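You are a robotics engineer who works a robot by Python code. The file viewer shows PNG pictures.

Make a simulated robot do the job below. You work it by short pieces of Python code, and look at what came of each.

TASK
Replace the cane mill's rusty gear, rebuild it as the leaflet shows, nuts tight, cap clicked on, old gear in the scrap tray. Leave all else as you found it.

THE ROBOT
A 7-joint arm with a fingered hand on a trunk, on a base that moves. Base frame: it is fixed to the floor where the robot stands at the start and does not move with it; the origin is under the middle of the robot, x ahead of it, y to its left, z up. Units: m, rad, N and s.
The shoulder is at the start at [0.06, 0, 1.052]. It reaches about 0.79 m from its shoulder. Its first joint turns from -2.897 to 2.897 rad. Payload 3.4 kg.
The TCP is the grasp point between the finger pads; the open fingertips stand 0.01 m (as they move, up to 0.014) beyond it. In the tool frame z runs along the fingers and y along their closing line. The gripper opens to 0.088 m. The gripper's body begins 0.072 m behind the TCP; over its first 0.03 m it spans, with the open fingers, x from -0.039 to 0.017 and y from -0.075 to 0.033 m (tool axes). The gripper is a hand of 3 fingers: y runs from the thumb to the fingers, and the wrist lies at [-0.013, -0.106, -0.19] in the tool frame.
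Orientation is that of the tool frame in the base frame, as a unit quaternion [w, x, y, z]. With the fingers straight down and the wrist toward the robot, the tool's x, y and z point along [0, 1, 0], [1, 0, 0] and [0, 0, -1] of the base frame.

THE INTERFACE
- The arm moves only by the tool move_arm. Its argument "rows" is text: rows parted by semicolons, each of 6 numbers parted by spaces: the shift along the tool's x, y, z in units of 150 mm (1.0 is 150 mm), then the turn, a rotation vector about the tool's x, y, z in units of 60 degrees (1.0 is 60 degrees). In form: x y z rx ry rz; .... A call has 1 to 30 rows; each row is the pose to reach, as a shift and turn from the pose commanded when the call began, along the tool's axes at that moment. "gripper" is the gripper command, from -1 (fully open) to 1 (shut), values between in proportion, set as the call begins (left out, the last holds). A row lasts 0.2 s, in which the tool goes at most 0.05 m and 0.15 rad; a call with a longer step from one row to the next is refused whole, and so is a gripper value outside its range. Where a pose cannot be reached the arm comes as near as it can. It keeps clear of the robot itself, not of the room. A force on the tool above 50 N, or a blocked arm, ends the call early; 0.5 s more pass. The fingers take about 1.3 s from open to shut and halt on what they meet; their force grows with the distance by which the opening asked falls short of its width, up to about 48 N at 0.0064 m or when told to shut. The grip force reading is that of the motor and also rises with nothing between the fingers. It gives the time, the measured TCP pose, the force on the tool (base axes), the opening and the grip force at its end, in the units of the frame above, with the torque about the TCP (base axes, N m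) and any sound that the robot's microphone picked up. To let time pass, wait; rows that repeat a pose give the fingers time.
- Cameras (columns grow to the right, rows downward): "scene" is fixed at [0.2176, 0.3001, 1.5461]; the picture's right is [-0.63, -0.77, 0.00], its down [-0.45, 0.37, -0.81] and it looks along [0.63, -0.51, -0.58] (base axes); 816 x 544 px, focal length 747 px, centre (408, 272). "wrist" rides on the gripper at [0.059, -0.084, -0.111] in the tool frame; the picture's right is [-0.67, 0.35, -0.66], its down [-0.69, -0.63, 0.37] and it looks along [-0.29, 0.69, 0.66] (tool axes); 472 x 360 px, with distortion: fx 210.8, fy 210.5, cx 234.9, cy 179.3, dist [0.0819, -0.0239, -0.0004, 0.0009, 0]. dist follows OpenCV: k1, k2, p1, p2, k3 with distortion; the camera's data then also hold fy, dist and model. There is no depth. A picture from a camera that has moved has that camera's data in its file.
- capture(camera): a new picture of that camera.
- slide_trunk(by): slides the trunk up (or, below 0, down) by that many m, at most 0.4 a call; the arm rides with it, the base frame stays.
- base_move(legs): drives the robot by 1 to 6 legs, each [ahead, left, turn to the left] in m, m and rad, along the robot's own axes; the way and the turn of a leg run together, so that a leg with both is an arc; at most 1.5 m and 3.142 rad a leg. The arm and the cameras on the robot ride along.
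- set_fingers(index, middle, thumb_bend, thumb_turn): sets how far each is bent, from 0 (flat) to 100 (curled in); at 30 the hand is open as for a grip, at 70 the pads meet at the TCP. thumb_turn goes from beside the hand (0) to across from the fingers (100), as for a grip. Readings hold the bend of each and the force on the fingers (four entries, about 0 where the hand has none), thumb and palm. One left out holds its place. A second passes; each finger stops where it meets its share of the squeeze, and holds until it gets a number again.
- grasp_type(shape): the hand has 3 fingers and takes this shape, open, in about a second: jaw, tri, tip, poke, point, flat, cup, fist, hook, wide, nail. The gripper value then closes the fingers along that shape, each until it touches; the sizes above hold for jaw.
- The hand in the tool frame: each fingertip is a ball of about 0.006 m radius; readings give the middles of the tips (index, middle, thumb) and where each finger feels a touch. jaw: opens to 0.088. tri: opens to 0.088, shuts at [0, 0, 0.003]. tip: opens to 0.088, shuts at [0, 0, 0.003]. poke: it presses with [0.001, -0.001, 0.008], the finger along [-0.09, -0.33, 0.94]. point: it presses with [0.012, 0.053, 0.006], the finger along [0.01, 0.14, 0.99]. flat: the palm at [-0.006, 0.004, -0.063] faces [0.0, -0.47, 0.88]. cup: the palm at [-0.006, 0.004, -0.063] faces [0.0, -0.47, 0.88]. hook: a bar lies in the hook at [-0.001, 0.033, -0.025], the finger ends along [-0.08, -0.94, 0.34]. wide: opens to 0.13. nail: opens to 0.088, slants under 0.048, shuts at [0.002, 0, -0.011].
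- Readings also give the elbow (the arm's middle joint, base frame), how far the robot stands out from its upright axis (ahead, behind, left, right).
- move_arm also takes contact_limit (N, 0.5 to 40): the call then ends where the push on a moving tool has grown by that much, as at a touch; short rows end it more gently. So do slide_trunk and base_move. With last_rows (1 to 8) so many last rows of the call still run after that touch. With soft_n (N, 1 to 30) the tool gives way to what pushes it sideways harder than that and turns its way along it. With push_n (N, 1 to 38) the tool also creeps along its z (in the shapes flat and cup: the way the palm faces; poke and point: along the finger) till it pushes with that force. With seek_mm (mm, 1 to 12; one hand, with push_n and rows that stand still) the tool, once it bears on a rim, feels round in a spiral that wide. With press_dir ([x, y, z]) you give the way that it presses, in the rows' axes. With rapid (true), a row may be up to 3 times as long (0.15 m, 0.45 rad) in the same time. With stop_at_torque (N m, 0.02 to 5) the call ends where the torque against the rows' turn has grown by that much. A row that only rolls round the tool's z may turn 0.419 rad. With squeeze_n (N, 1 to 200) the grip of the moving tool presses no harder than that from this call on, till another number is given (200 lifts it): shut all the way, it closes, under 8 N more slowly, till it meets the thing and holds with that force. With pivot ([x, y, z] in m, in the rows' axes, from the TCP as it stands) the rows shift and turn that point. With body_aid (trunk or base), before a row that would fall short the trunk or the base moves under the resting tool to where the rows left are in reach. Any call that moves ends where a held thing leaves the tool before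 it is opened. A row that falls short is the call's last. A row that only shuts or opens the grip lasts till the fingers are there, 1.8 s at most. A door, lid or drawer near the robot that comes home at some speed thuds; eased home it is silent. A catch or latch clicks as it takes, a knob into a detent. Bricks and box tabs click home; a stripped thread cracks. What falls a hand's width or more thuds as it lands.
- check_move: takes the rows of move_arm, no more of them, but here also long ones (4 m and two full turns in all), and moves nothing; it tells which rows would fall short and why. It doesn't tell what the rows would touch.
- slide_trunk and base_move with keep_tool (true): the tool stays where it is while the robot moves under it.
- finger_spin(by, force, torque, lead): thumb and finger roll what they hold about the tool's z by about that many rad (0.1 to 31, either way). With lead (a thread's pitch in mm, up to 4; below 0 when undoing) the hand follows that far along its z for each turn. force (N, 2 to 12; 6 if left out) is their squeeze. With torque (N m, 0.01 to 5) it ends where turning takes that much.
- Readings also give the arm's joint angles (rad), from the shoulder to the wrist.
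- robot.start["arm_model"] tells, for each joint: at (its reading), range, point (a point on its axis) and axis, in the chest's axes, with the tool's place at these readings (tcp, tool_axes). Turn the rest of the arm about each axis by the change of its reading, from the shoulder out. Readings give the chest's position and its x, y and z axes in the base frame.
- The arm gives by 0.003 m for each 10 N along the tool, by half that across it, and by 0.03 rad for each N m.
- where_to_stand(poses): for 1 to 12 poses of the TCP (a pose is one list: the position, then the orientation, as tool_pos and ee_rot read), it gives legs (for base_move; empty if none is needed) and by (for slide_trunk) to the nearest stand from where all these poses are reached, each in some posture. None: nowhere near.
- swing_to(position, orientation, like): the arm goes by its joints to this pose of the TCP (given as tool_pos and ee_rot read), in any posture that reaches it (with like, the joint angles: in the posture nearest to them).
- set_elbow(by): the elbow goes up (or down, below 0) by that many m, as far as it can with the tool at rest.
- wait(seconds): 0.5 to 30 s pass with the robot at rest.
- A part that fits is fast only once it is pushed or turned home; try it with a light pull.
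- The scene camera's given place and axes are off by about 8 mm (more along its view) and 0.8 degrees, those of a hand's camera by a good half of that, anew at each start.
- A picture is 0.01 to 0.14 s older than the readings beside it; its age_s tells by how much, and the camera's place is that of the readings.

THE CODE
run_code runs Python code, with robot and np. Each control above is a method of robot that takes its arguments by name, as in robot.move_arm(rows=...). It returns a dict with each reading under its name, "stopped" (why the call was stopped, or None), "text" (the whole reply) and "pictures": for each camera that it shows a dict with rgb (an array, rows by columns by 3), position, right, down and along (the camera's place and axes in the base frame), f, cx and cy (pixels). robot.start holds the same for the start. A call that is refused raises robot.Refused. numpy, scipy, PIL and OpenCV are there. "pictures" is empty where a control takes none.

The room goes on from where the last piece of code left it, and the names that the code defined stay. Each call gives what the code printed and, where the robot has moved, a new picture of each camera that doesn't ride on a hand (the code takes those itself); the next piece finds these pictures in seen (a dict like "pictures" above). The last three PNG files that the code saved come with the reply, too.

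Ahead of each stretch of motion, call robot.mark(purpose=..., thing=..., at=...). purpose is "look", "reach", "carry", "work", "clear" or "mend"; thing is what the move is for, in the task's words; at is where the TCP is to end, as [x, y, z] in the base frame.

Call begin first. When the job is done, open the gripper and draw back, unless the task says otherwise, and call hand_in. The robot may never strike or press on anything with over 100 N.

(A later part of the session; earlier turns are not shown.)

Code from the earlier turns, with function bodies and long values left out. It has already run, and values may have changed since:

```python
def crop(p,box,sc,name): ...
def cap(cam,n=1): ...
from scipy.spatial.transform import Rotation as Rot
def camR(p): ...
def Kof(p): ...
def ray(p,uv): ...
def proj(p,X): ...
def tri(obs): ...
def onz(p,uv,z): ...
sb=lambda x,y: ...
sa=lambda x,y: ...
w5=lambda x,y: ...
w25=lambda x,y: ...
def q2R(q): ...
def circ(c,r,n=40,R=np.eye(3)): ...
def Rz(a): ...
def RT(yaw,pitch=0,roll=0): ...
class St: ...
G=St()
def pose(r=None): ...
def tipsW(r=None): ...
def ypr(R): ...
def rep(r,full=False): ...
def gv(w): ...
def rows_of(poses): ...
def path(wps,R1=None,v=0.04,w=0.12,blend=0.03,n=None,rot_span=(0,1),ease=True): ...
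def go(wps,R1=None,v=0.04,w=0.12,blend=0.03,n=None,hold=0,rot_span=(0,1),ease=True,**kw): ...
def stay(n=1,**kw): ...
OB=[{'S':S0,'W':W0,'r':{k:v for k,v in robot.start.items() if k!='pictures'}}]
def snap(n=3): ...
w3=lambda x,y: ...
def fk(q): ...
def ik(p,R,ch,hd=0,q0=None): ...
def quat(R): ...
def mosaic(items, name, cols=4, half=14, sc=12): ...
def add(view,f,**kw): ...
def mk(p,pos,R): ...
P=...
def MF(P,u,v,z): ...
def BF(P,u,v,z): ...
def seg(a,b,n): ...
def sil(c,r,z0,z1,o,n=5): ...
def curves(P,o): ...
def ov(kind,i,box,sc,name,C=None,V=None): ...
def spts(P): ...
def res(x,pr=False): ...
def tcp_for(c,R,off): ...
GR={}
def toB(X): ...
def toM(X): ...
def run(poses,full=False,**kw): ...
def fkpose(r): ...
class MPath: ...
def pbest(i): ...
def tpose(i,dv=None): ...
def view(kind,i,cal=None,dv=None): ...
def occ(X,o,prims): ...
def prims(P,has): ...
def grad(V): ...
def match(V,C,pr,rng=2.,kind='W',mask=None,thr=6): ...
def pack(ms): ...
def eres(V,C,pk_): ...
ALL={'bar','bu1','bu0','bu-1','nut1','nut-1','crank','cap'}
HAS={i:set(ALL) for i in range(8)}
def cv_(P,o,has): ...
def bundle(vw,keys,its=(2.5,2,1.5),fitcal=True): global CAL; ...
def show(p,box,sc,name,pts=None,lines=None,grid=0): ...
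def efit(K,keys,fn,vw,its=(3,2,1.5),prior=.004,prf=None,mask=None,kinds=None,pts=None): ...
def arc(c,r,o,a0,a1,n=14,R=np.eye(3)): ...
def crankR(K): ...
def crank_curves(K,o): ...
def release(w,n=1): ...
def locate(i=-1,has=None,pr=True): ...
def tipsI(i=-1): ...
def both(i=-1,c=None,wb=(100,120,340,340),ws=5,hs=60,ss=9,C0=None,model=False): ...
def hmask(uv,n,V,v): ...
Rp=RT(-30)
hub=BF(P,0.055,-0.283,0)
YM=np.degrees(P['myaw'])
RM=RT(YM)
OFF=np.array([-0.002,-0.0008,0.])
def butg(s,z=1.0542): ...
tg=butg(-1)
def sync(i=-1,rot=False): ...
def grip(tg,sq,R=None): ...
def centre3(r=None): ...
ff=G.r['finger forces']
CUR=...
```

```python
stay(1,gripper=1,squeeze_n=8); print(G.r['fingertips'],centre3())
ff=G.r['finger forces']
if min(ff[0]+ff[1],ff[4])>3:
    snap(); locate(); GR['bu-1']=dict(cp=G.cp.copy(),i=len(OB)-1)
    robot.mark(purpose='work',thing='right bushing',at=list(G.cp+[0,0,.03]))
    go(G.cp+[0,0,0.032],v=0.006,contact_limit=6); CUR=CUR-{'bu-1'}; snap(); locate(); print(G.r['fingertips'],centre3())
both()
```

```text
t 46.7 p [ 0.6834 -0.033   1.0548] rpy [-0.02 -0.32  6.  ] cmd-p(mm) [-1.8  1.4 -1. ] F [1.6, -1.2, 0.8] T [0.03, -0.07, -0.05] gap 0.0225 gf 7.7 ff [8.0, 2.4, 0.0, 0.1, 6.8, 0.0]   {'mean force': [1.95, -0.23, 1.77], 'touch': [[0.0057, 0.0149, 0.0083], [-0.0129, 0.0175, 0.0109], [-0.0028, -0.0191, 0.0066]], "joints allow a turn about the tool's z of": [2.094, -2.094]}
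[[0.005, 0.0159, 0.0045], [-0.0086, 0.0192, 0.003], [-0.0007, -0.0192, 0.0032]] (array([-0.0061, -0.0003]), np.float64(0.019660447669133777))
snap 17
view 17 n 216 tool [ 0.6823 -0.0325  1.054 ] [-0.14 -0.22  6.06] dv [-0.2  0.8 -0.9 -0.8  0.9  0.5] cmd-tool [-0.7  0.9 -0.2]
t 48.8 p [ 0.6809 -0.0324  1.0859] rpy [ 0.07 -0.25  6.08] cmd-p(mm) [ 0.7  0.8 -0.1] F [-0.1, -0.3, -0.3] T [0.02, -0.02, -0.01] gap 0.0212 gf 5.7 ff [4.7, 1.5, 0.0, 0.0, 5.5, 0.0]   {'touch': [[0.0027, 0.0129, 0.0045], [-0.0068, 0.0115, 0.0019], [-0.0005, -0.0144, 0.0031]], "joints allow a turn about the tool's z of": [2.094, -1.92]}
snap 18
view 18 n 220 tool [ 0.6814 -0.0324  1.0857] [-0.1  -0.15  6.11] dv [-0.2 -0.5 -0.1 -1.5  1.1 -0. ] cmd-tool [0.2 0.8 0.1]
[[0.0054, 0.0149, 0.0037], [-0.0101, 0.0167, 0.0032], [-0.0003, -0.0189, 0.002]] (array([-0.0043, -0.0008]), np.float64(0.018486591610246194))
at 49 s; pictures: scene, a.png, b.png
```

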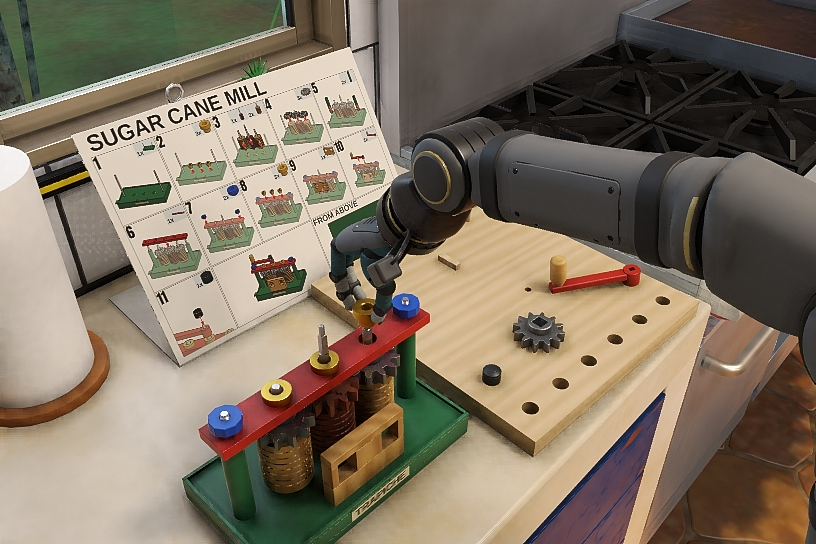

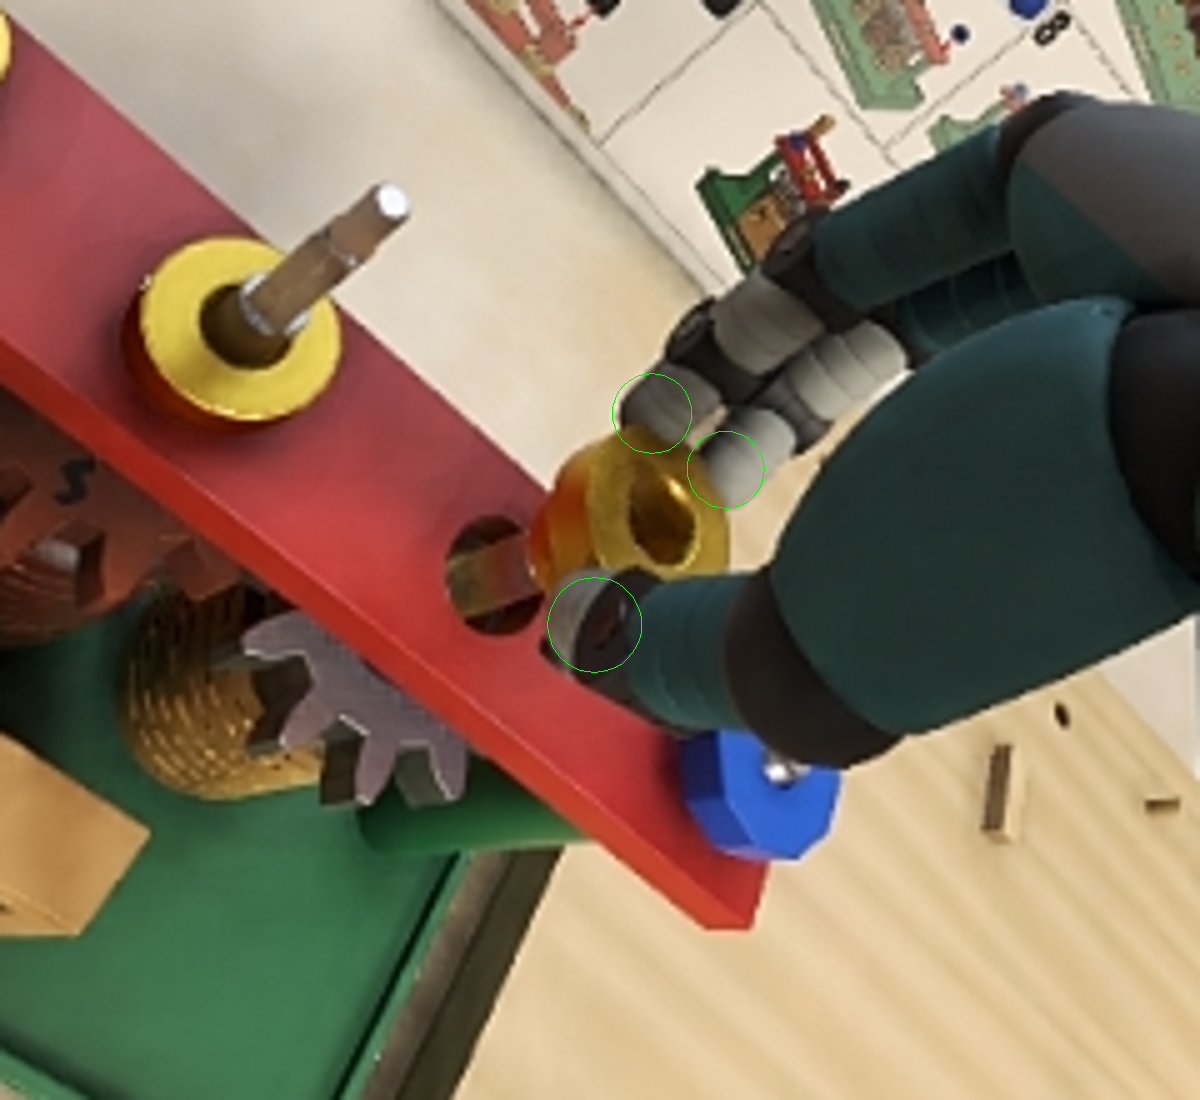

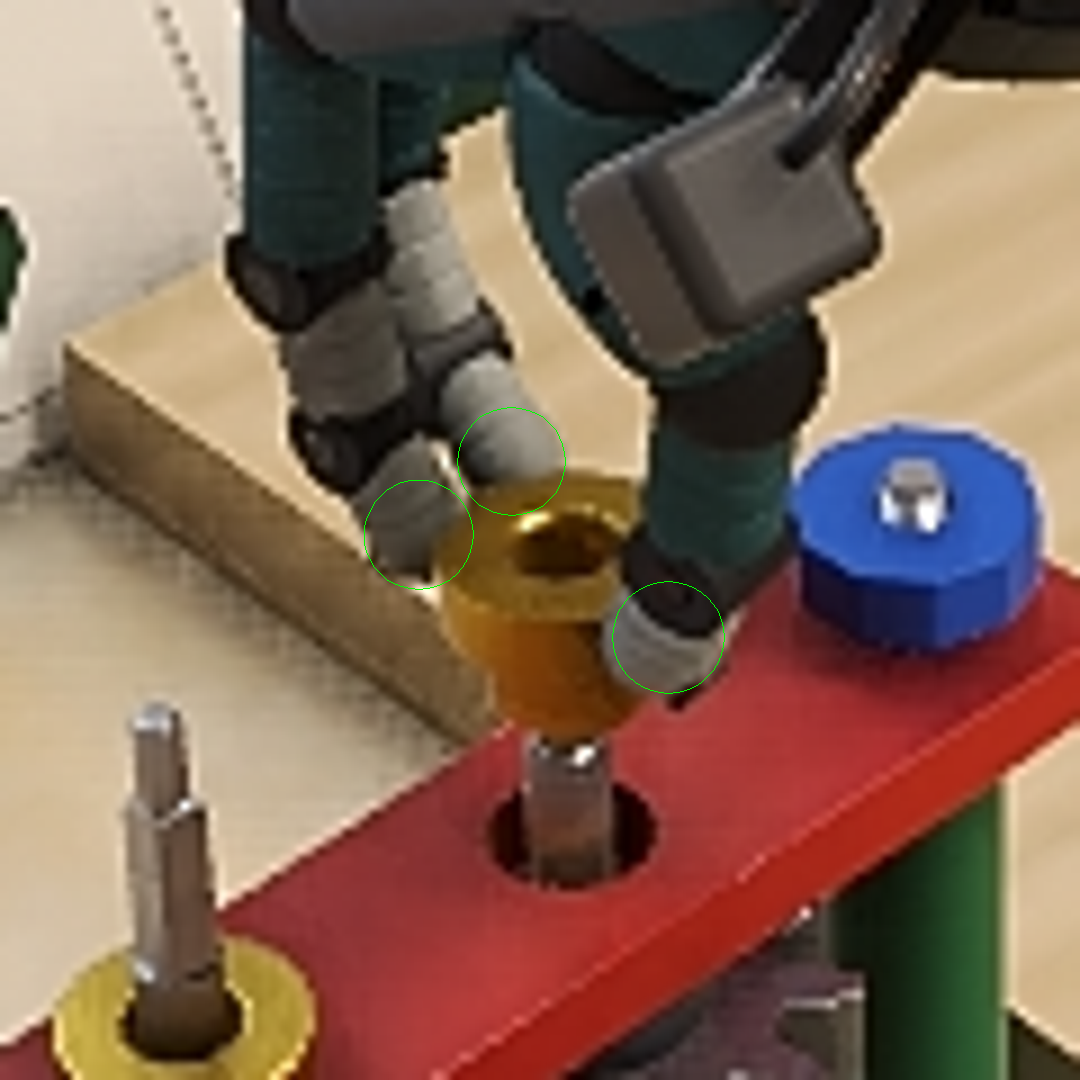

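```python
def partR(K): return Rot.from_rotvec([K['tx'],K['ty'],0]).as_matrix()
def bush_curves(K,o):
    R=partR(K); c=np.array([K['x'],K['y'],K['z']]); ax=R[:,2]; C={}
    C['top']=circ(c,K['R'],36,R); C['bore']=circ(c,K['rb'],20,R)
    C['fb']=arc(c-ax*K['h'],K['R'],o,-85,85,18,R); C['sb']=arc(c-ax*K['H'],K['rs'],o,-85,85,16,R)
    return C
def fmask(uv,n,V,v):
    i=v[1]; p,R=tpose(i); T=np.array(OB[i]['r']['fingertips']); o=V['position']
    pts=[(T[2],.0085),(T[2]+[0,-.005,-.01],.0105),(T[2]+[0,-.009,-.022],.0105),(T[2]+[0,-.012,-.035],.013),(np.array([0,-.04,-.055]),.018),(np.array([0,-.04,-.075]),.022)]
    if v[0]=='S': pts.append((np.array([.059,-.084,-.111]),.016))
    m=np.zeros(len(uv),bool)
    for a,r in pts:
        X=p+R@a; m|=np.linalg.norm(uv-proj(V,X)[0],axis=1)<r/np.linalg.norm(X-o)*V['f']*(1.05 if v[0]=='W' else 1)
    return m
def inhand(K,i=-1):
    p,R=tpose(i); c=np.array([K['x'],K['y'],K['z']]); return R.T@(c-p),R.T@partR(K)[:,2]
BU=dict(R=.0139,rb=.0062,h=.009,H=.020,rs=.0086,tx=0.,ty=0.)
def fitbush(i=-1,keys=('x','y','z','tx','ty'),off=(-.002,-.0005,.001),K=None):
    i=i%len(OB); p,R=tpose(i); c=p+R@np.array(off); K=K or dict(BU,x=c[0],y=c[1],z=c[2])
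    K=efit(K,list(keys),bush_curves,[('S',i),('W',i)],its=(3,2,1.5,1.5),prior=dict(tx=.08,ty=.08),kinds='S',mask=fmask); a,b=inhand(K,i); print('in hand',a,b,'tip',a-b*K['H']); return K
K=fitbush(keys=('x','y','z','tx','ty','rb','h','H','rs')); both(C0=lambda o:bush_curves(K,o),wb=(170,180,290,280),ws=10,hs=35,ss=14)
```

```text
n [57, 58] cost 35.2 {'x': 0.6816, 'y': -0.0349, 'z': 1.0844, 'tx': 0.0316, 'ty': 0.036, 'rb': 0.0062, 'h': 0.0082, 'H': 0.0197, 'rs': 0.0083}
in hand [-0.0025 -0.0002  0.0013] [-0.0371  0.035  -0.9987] tip [-0.0018 -0.0008  0.021 ]
at 49 s; pictures: a.png, b.png
```

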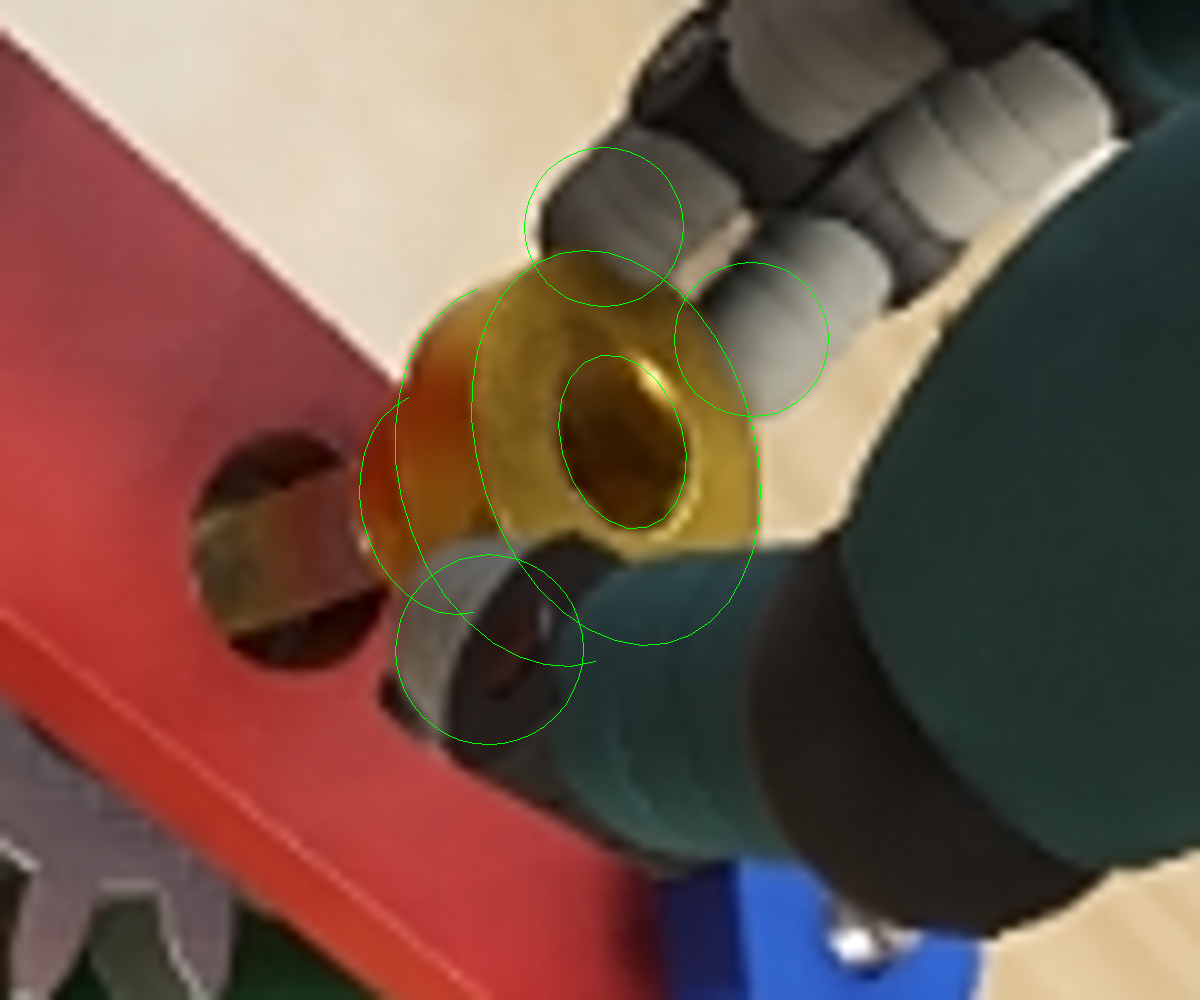

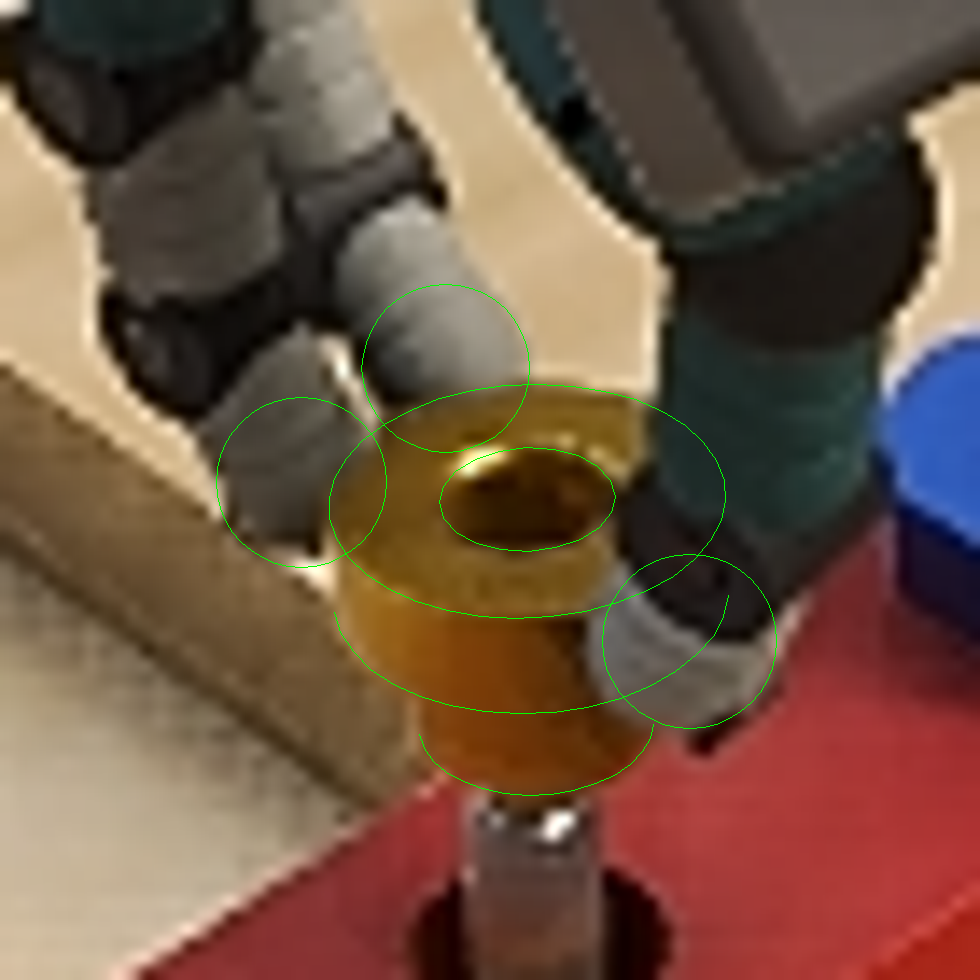

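```python
BU.update(h=.0085,H=.020,rs=.0085)
def hole(j,z=0): return BF(P,0,-j*P['hp'],P['bz']+z)
Rp=RT(-25); tipo=np.array([-0.002,-0.0007,0.021]); tg=tcp_for(hole(2,.004),Rp,tipo); print(tg)
robot.mark(purpose='carry',thing='right bushing',at=list(tg-[0,0,.015]))
go([G.cp+[-0.01,0,0.025],[0.62,-0.16,1.10],tg+[0,0,0.08],tg],Rp,blend=[0.015,0.08,0.05],v=0.04,rot_span=(.1,.85)); snap(); locate()
K=fitbush(); tip=np.array([K['x'],K['y'],K['z']])-partR(K)[:,2]*K['H']; print('tip-hole',(tip-hole(2))*1000)
both(C0=lambda o:bush_curves(K,o),wb=(150,170,290,290),ws=9,hs=35,ss=14,model=True)
```

```text
[ 0.5916 -0.2922  0.9498]
t 51.9 p [ 0.5908 -0.2942  0.9495] rpy [ -0.29   0.18 -25.42] cmd-p(mm) [0.8 2.  0.3] F [-0.5, -0.4, -0.8] T [-0.02, 0.0, 0.01] gap 0.0212 gf 5.5 ff [4.6, 2.3, 0.0, 0.0, 5.3, 0.0]   {'touch': [[0.0028, 0.0114, 0.0039], [-0.0078, 0.0122, 0.0032], [-0.0003, -0.0132, 0.0015]], "joints allow a turn about the tool's z of": [0.0, 0.0]}
snap 19
view 19 n 97 tool [ 0.591  -0.2931  0.9493] [ -0.29   0.23 -25.26] dv [ 0.2  0.8 -0.1  0.2  0.5  0.9] cmd-tool [0.6 0.9 0.5]
n [44, 52] cost 29.8 {'x': 0.5894, 'y': -0.2963, 'z': 0.9466, 'tx': 0.0565, 'ty': 0.0644}
in hand [-0.0035 -0.0001  0.0027] [-0.0286  0.0783 -0.9965] tip [-0.0029 -0.0017  0.0226]
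tip-hole [-2.0096 -1.3723  1.9326]
at 52 s; pictures: scene, a.png, b.png
```

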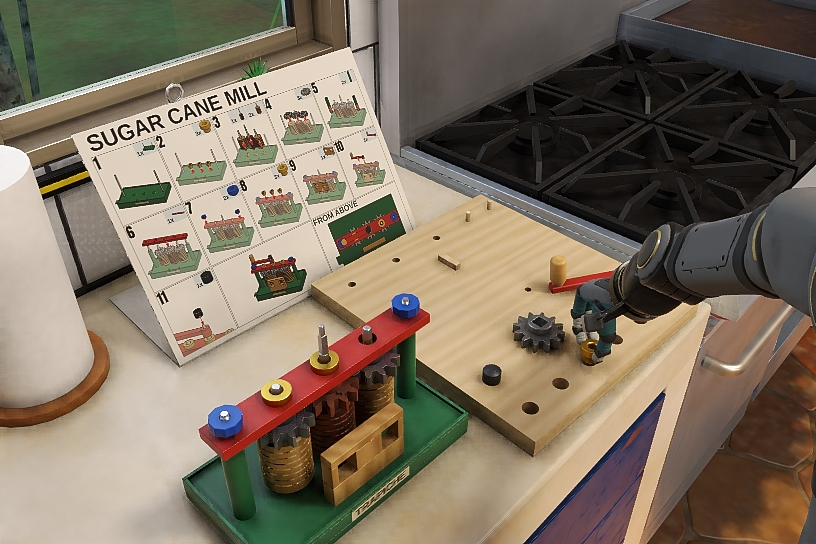

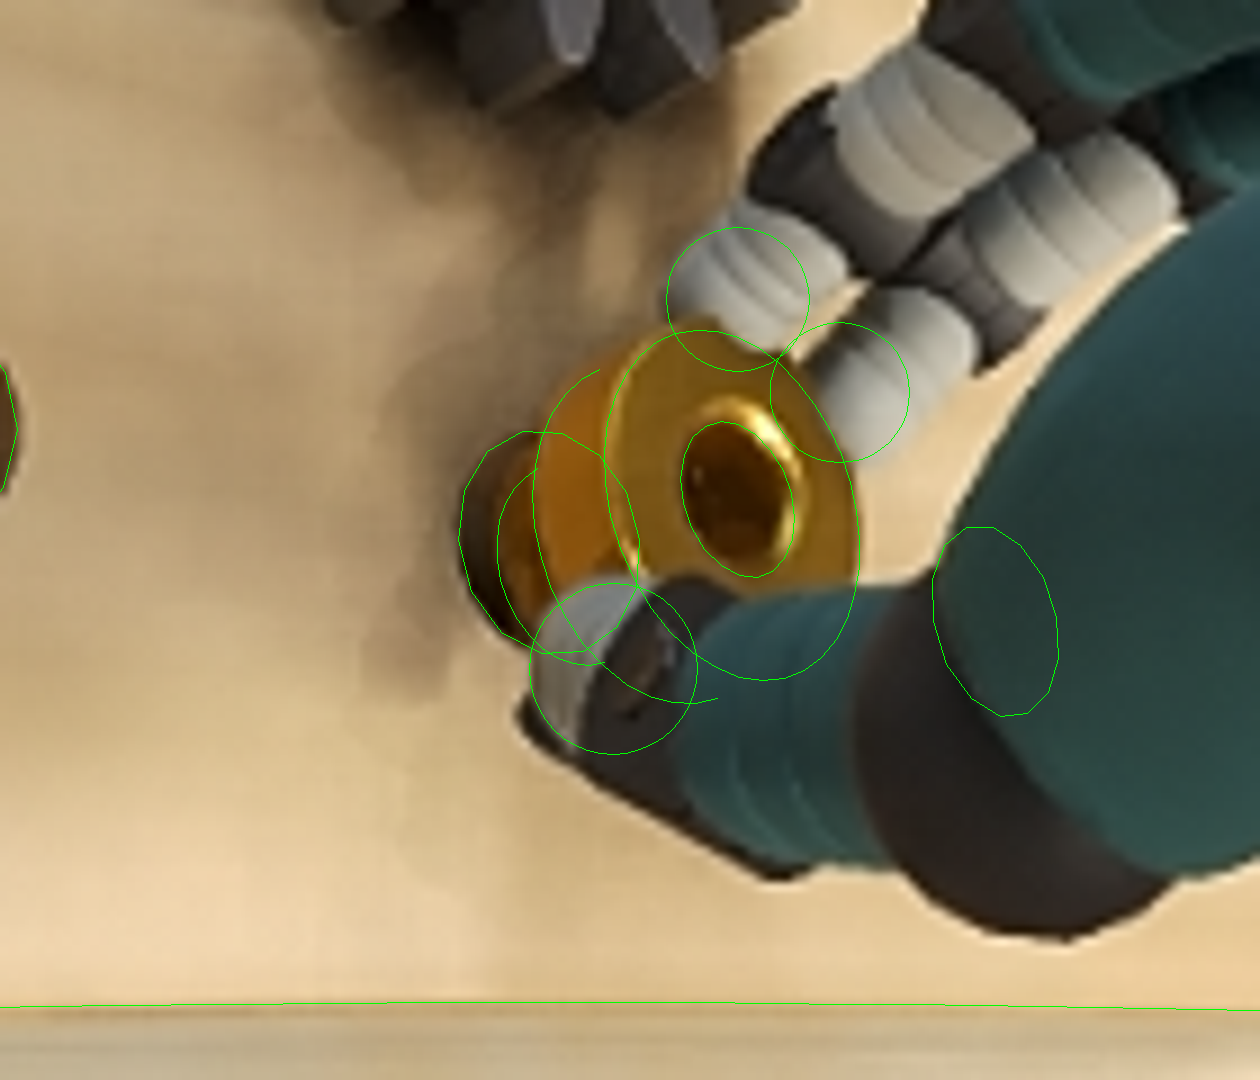

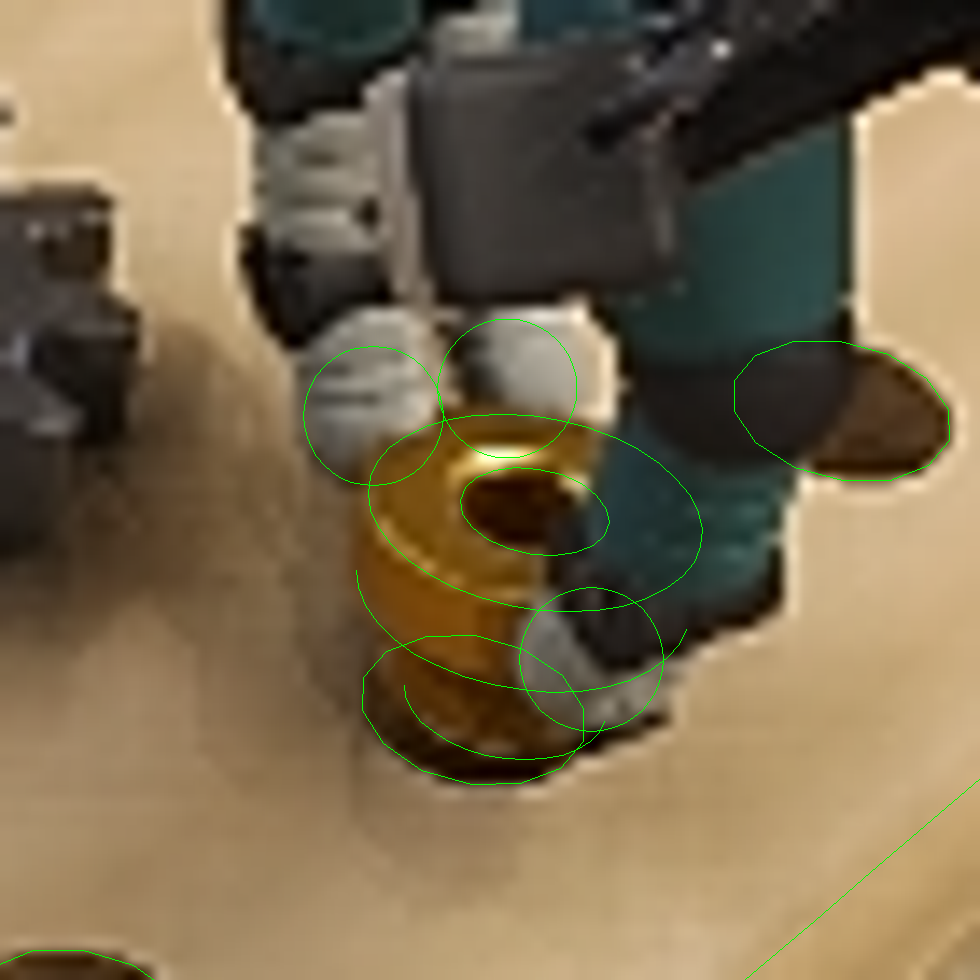

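```python
print(G.r['joint angles'])
G.cp=tpose(19)[0].copy()
ps=path([tg-[0,0,.001],tg-[0,0,.018]],v=0.004,blend=.001,ease=False); print(robot.check_move(rows=rows_of(ps))['text'])
run(ps,contact_limit=2.5); print(G.r['joint angles']); snap(); locate()
both(wb=(150,170,290,290),ws=9,hs=35,ss=14,model=True)
```

```text
[0.372, 0.129, -0.251, 2.121, 0.475, 0.29, -0.588]
every row is in reach
fingertips at the last pose, as now bent (base frame): [[0.608, -0.295, 0.929], [0.603, -0.308, 0.929], [0.575, -0.285, 0.93]]
t 53.6 p [ 0.5907 -0.2924  0.9357] rpy [ -0.1    0.06 -25.42] cmd-p(mm) [0.9 0.2 0. ] F [0.3, 0.4, -0.2] T [-0.01, -0.01, -0.02] gap 0.0203 gf 7.0 ff [6.0, 2.3, 0.0, 0.0, 6.4, 0.1] STOP stopped in row 5: the force on the tool changed by as much as was asked; the commanded pose now lies on the row's line, as far along as the tool got {'touch': [[0.0047, 0.0133, 0.0047], [-0.007, 0.0115, 0.0033], [-0.0009, -0.0147, 0.0023]], "joints allow a turn about the tool's z of": [0.0, -3.142], 'stopped in row 5': "the force on the tool changed by as much as was asked; the commanded pose now lies on the row's line, as far along as the tool got"}
[0.403, 0.159, -0.216, 2.135, 0.55, 0.25, -0.66]
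snap 20
view 20 n 93 tool [ 0.5922 -0.2916  0.936 ] [ -0.19   0.12 -25.28] dv [ 0.7  1.1 -0.3  0.1  0.9  0.7] cmd-tool [-0.6 -0.6 -0.3]
at 54 s; pictures: scene, a.png, b.png
```

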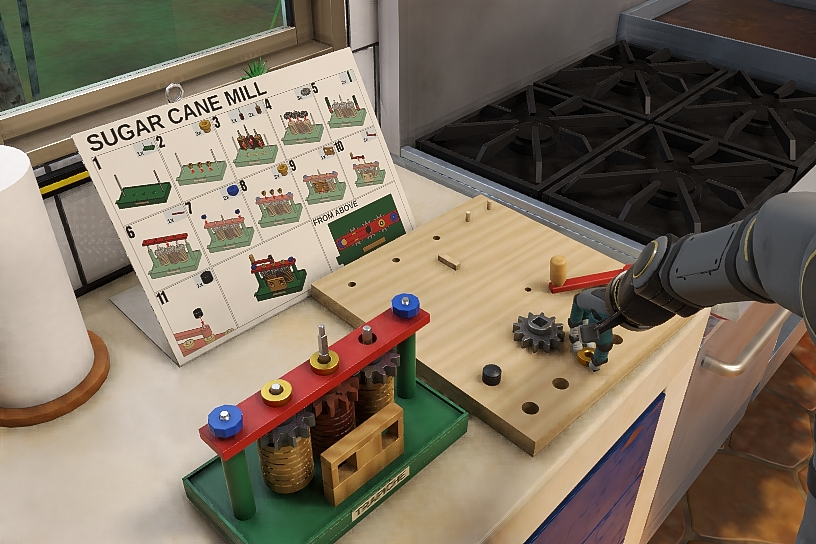

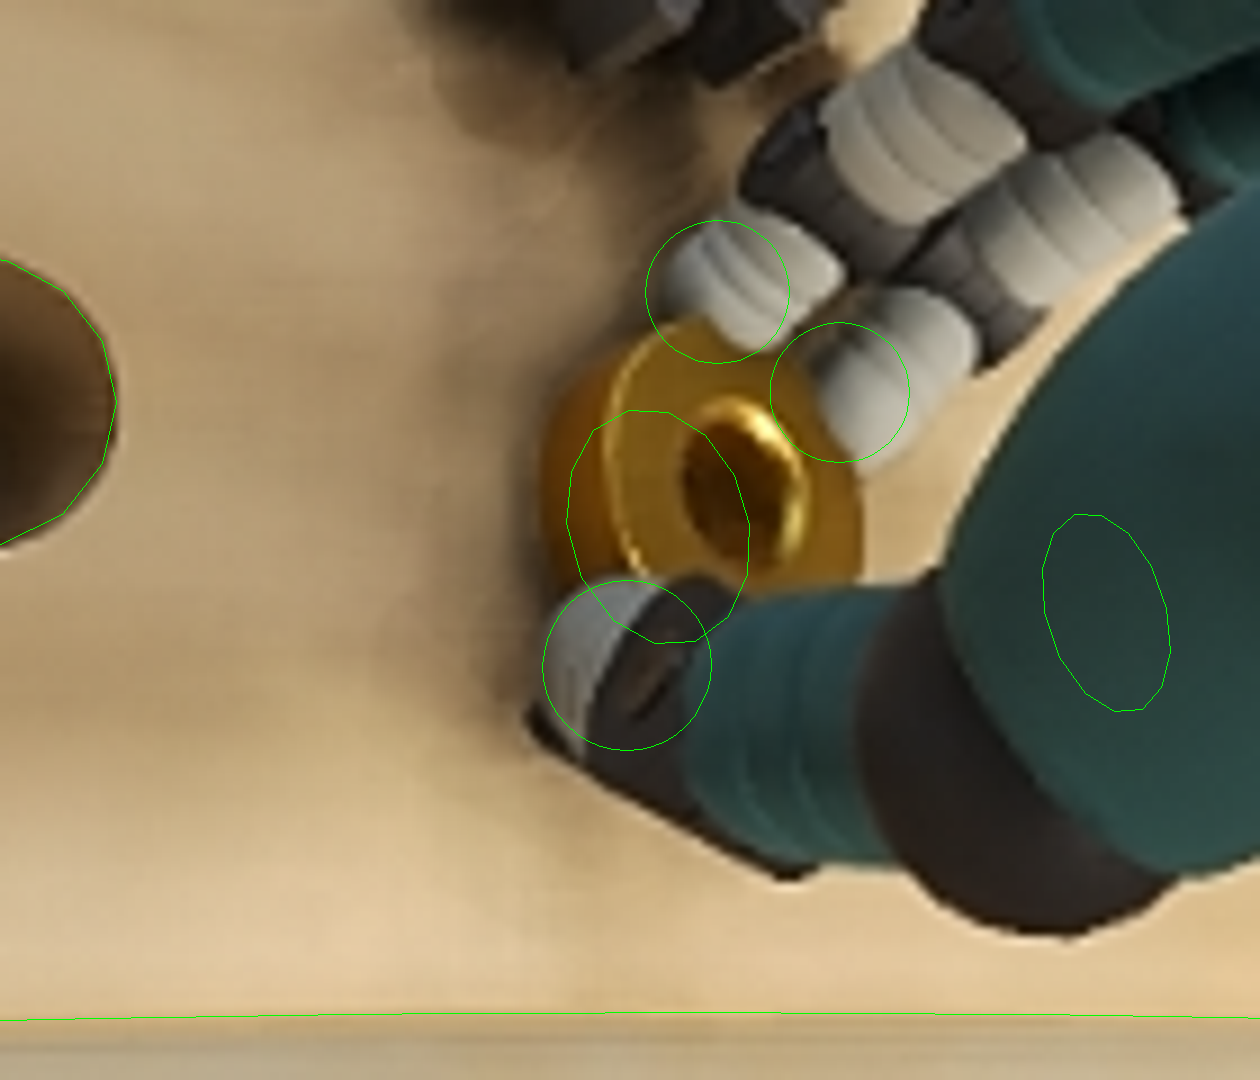

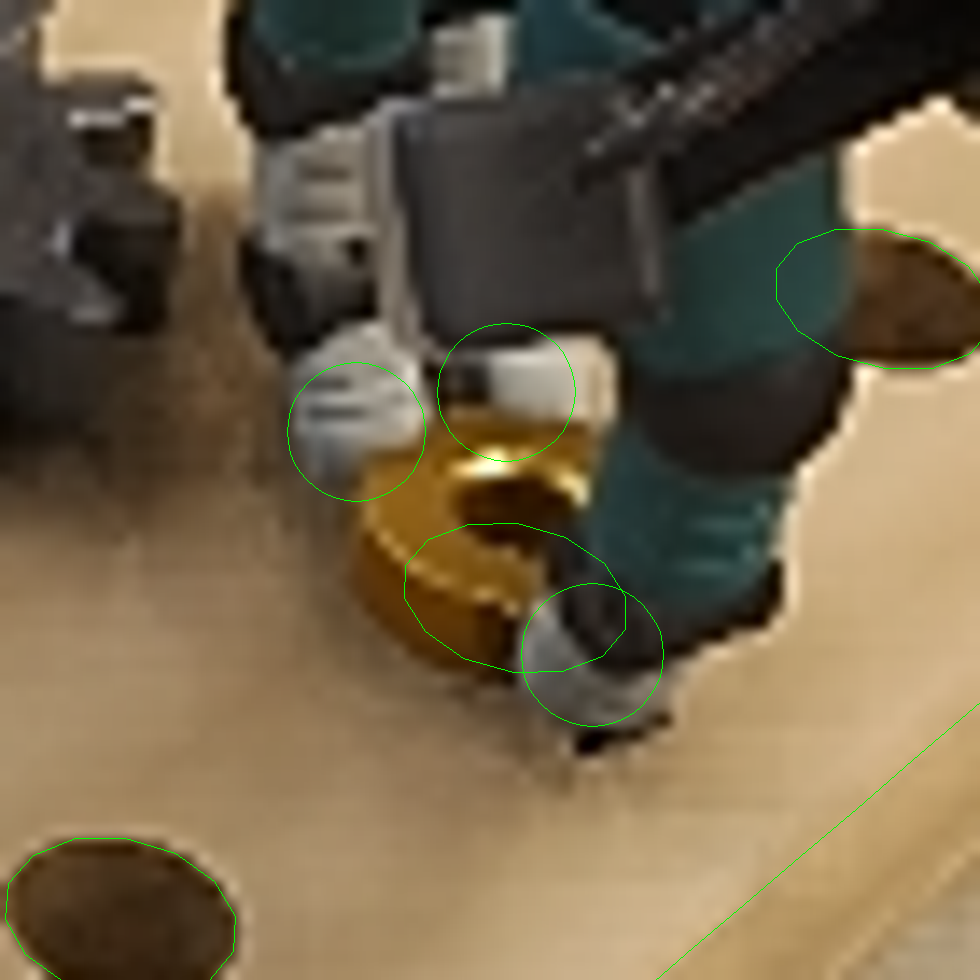

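```python
def grip(tg,sq,R=None,n=4):
    r=run([(np.array(tg),G.cR if R is None else R)]*n,gripper=1,squeeze_n=sq)
    if r['gripper_force']<0.5*sq: r=stay(1,gripper=1,squeeze_n=sq)
    ff=r['finger forces']; return min(ff[0]+ff[1],ff[4])>0.35*sq
GR['bu-1_park']=dict(cp=tpose(20)[0].copy(),cR=G.cR.copy(),i=20)
robot.mark(purpose='clear',thing='right bushing',at=list(G.cp+[0,0,.05])); release(0.044)
tg=butg(0,1.0538)
robot.mark(purpose='reach',thing='middle bushing',at=list(tg))
go([G.cp+[0,0,0.18],[tg[0],tg[1],1.135],tg+[0,0,.001]],RM,blend=[0.1,0.03],v=0.045,rot_span=(.15,.8)); snap(); sync()
ok=grip(tg,8); snap(); locate(); GR['bu0']=dict(i=len(OB)-1)
if ok:
    robot.mark(purpose='work',thing='middle bushing',at=list(G.cp+[0,0,.075]))
    go(G.cp+[0,0,0.075],v=0.008,contact_limit=5); CUR=CUR-{'bu0'}; snap(); locate(); K=fitbush()
both(C0=lambda o:bush_curves(K,o),wb=(130,170,290,300),ws=8,hs=60,ss=9)
```

```text
t 55.0 p [ 0.5909 -0.2925  0.9356] rpy [ -0.29   0.18 -25.16] cmd-p(mm) [0.7 0.3 0.1] F [-0.9, -0.1, 0.2] T [0.01, -0.02, -0.01] gap 0.0441 gf 0.0 ff [0.0, 0.0, 0.1, 0.1, 0.1, 0.1]   {'mean force': [-0.16, 0.4, 0.33], "joints allow a turn about the tool's z of": [0.0, -3.142]}
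t 58.9 p [0.677  0.0252 1.0531] rpy [-0.41 -0.06  6.16] cmd-p(mm) [-1.7 -0.3  1.7] F [-0.3, 0.5, 0.1] T [0.02, -0.02, 0.01] gap 0.0441 gf 0.0 ff [0.0, 0.0, 0.0, 0.0, 0.1, 0.0]   {"joints allow a turn about the tool's z of": [2.094, -2.094]}
snap 21
view 21 n 284 tool [0.6766 0.0255 1.0541] [-0.42  0.04  6.14] dv [-0.3  0.1  0.2  0.1  1.1 -0.1] cmd-tool [-1.3 -0.6  0.7]
t 60.3 p [0.6755 0.0244 1.0552] rpy [-0.4   0.1   6.16] cmd-p(mm) [-0.2  0.5 -1.4] F [0.2, 1.2, 1.5] T [0.01, -0.03, 0.03] gap 0.0219 gf 6.2 ff [2.3, 2.1, 0.1, 0.1, 4.6, 0.0]   {'mean force': [0.16, 0.25, 0.36], 'touch': [[0.0077, 0.0164, 0.0077], [-0.0125, 0.0183, 0.0101], [0.0001, -0.0137, 0.0044]], "joints allow a turn about the tool's z of": [2.094, -2.094]}
snap 22
view 22 n 284 tool [0.6752 0.025  1.0548] [-0.41  0.03  6.16] dv [-0.1  0.7 -0.7 -0.   0.3  0.9] cmd-tool [ 0.1 -0.1 -1. ]
t 64.2 p [0.6756 0.0257 1.1285] rpy [-0.41 -0.06  6.08] cmd-p(mm) [-0.3 -0.8  0.3] F [-0.1, -1.2, -1.2] T [-0.03, -0.02, 0.01] gap 0.0235 gf 7.8 ff [4.2, 2.5, 0.1, 0.1, 6.4, 0.0]   {'touch': [[0.0029, 0.0128, 0.0035], [-0.0069, 0.0135, 0.0037], [0.0002, -0.0119, 0.002]], "joints allow a turn about the tool's z of": [1.745, -1.745]}
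snap 23
view 23 n 294 tool [0.6752 0.0249 1.129 ] [-0.39 -0.02  6.12] dv [-0.  -0.7  0.4 -0.7  0.3  0.9] cmd-tool [ 0.1 -0.  -0.2]
n [50, 43] cost 25.4 {'x': 0.6757, 'y': 0.022, 'z': 1.1288, 'tx': 0.0487, 'ty': -0.0033}
in hand [-0.003   0.0002  0.0002] [-0.0547 -0.0081 -0.9985] tip [-0.0019  0.0003  0.0202]
at 64 s; pictures: scene, a.png, b.png
```

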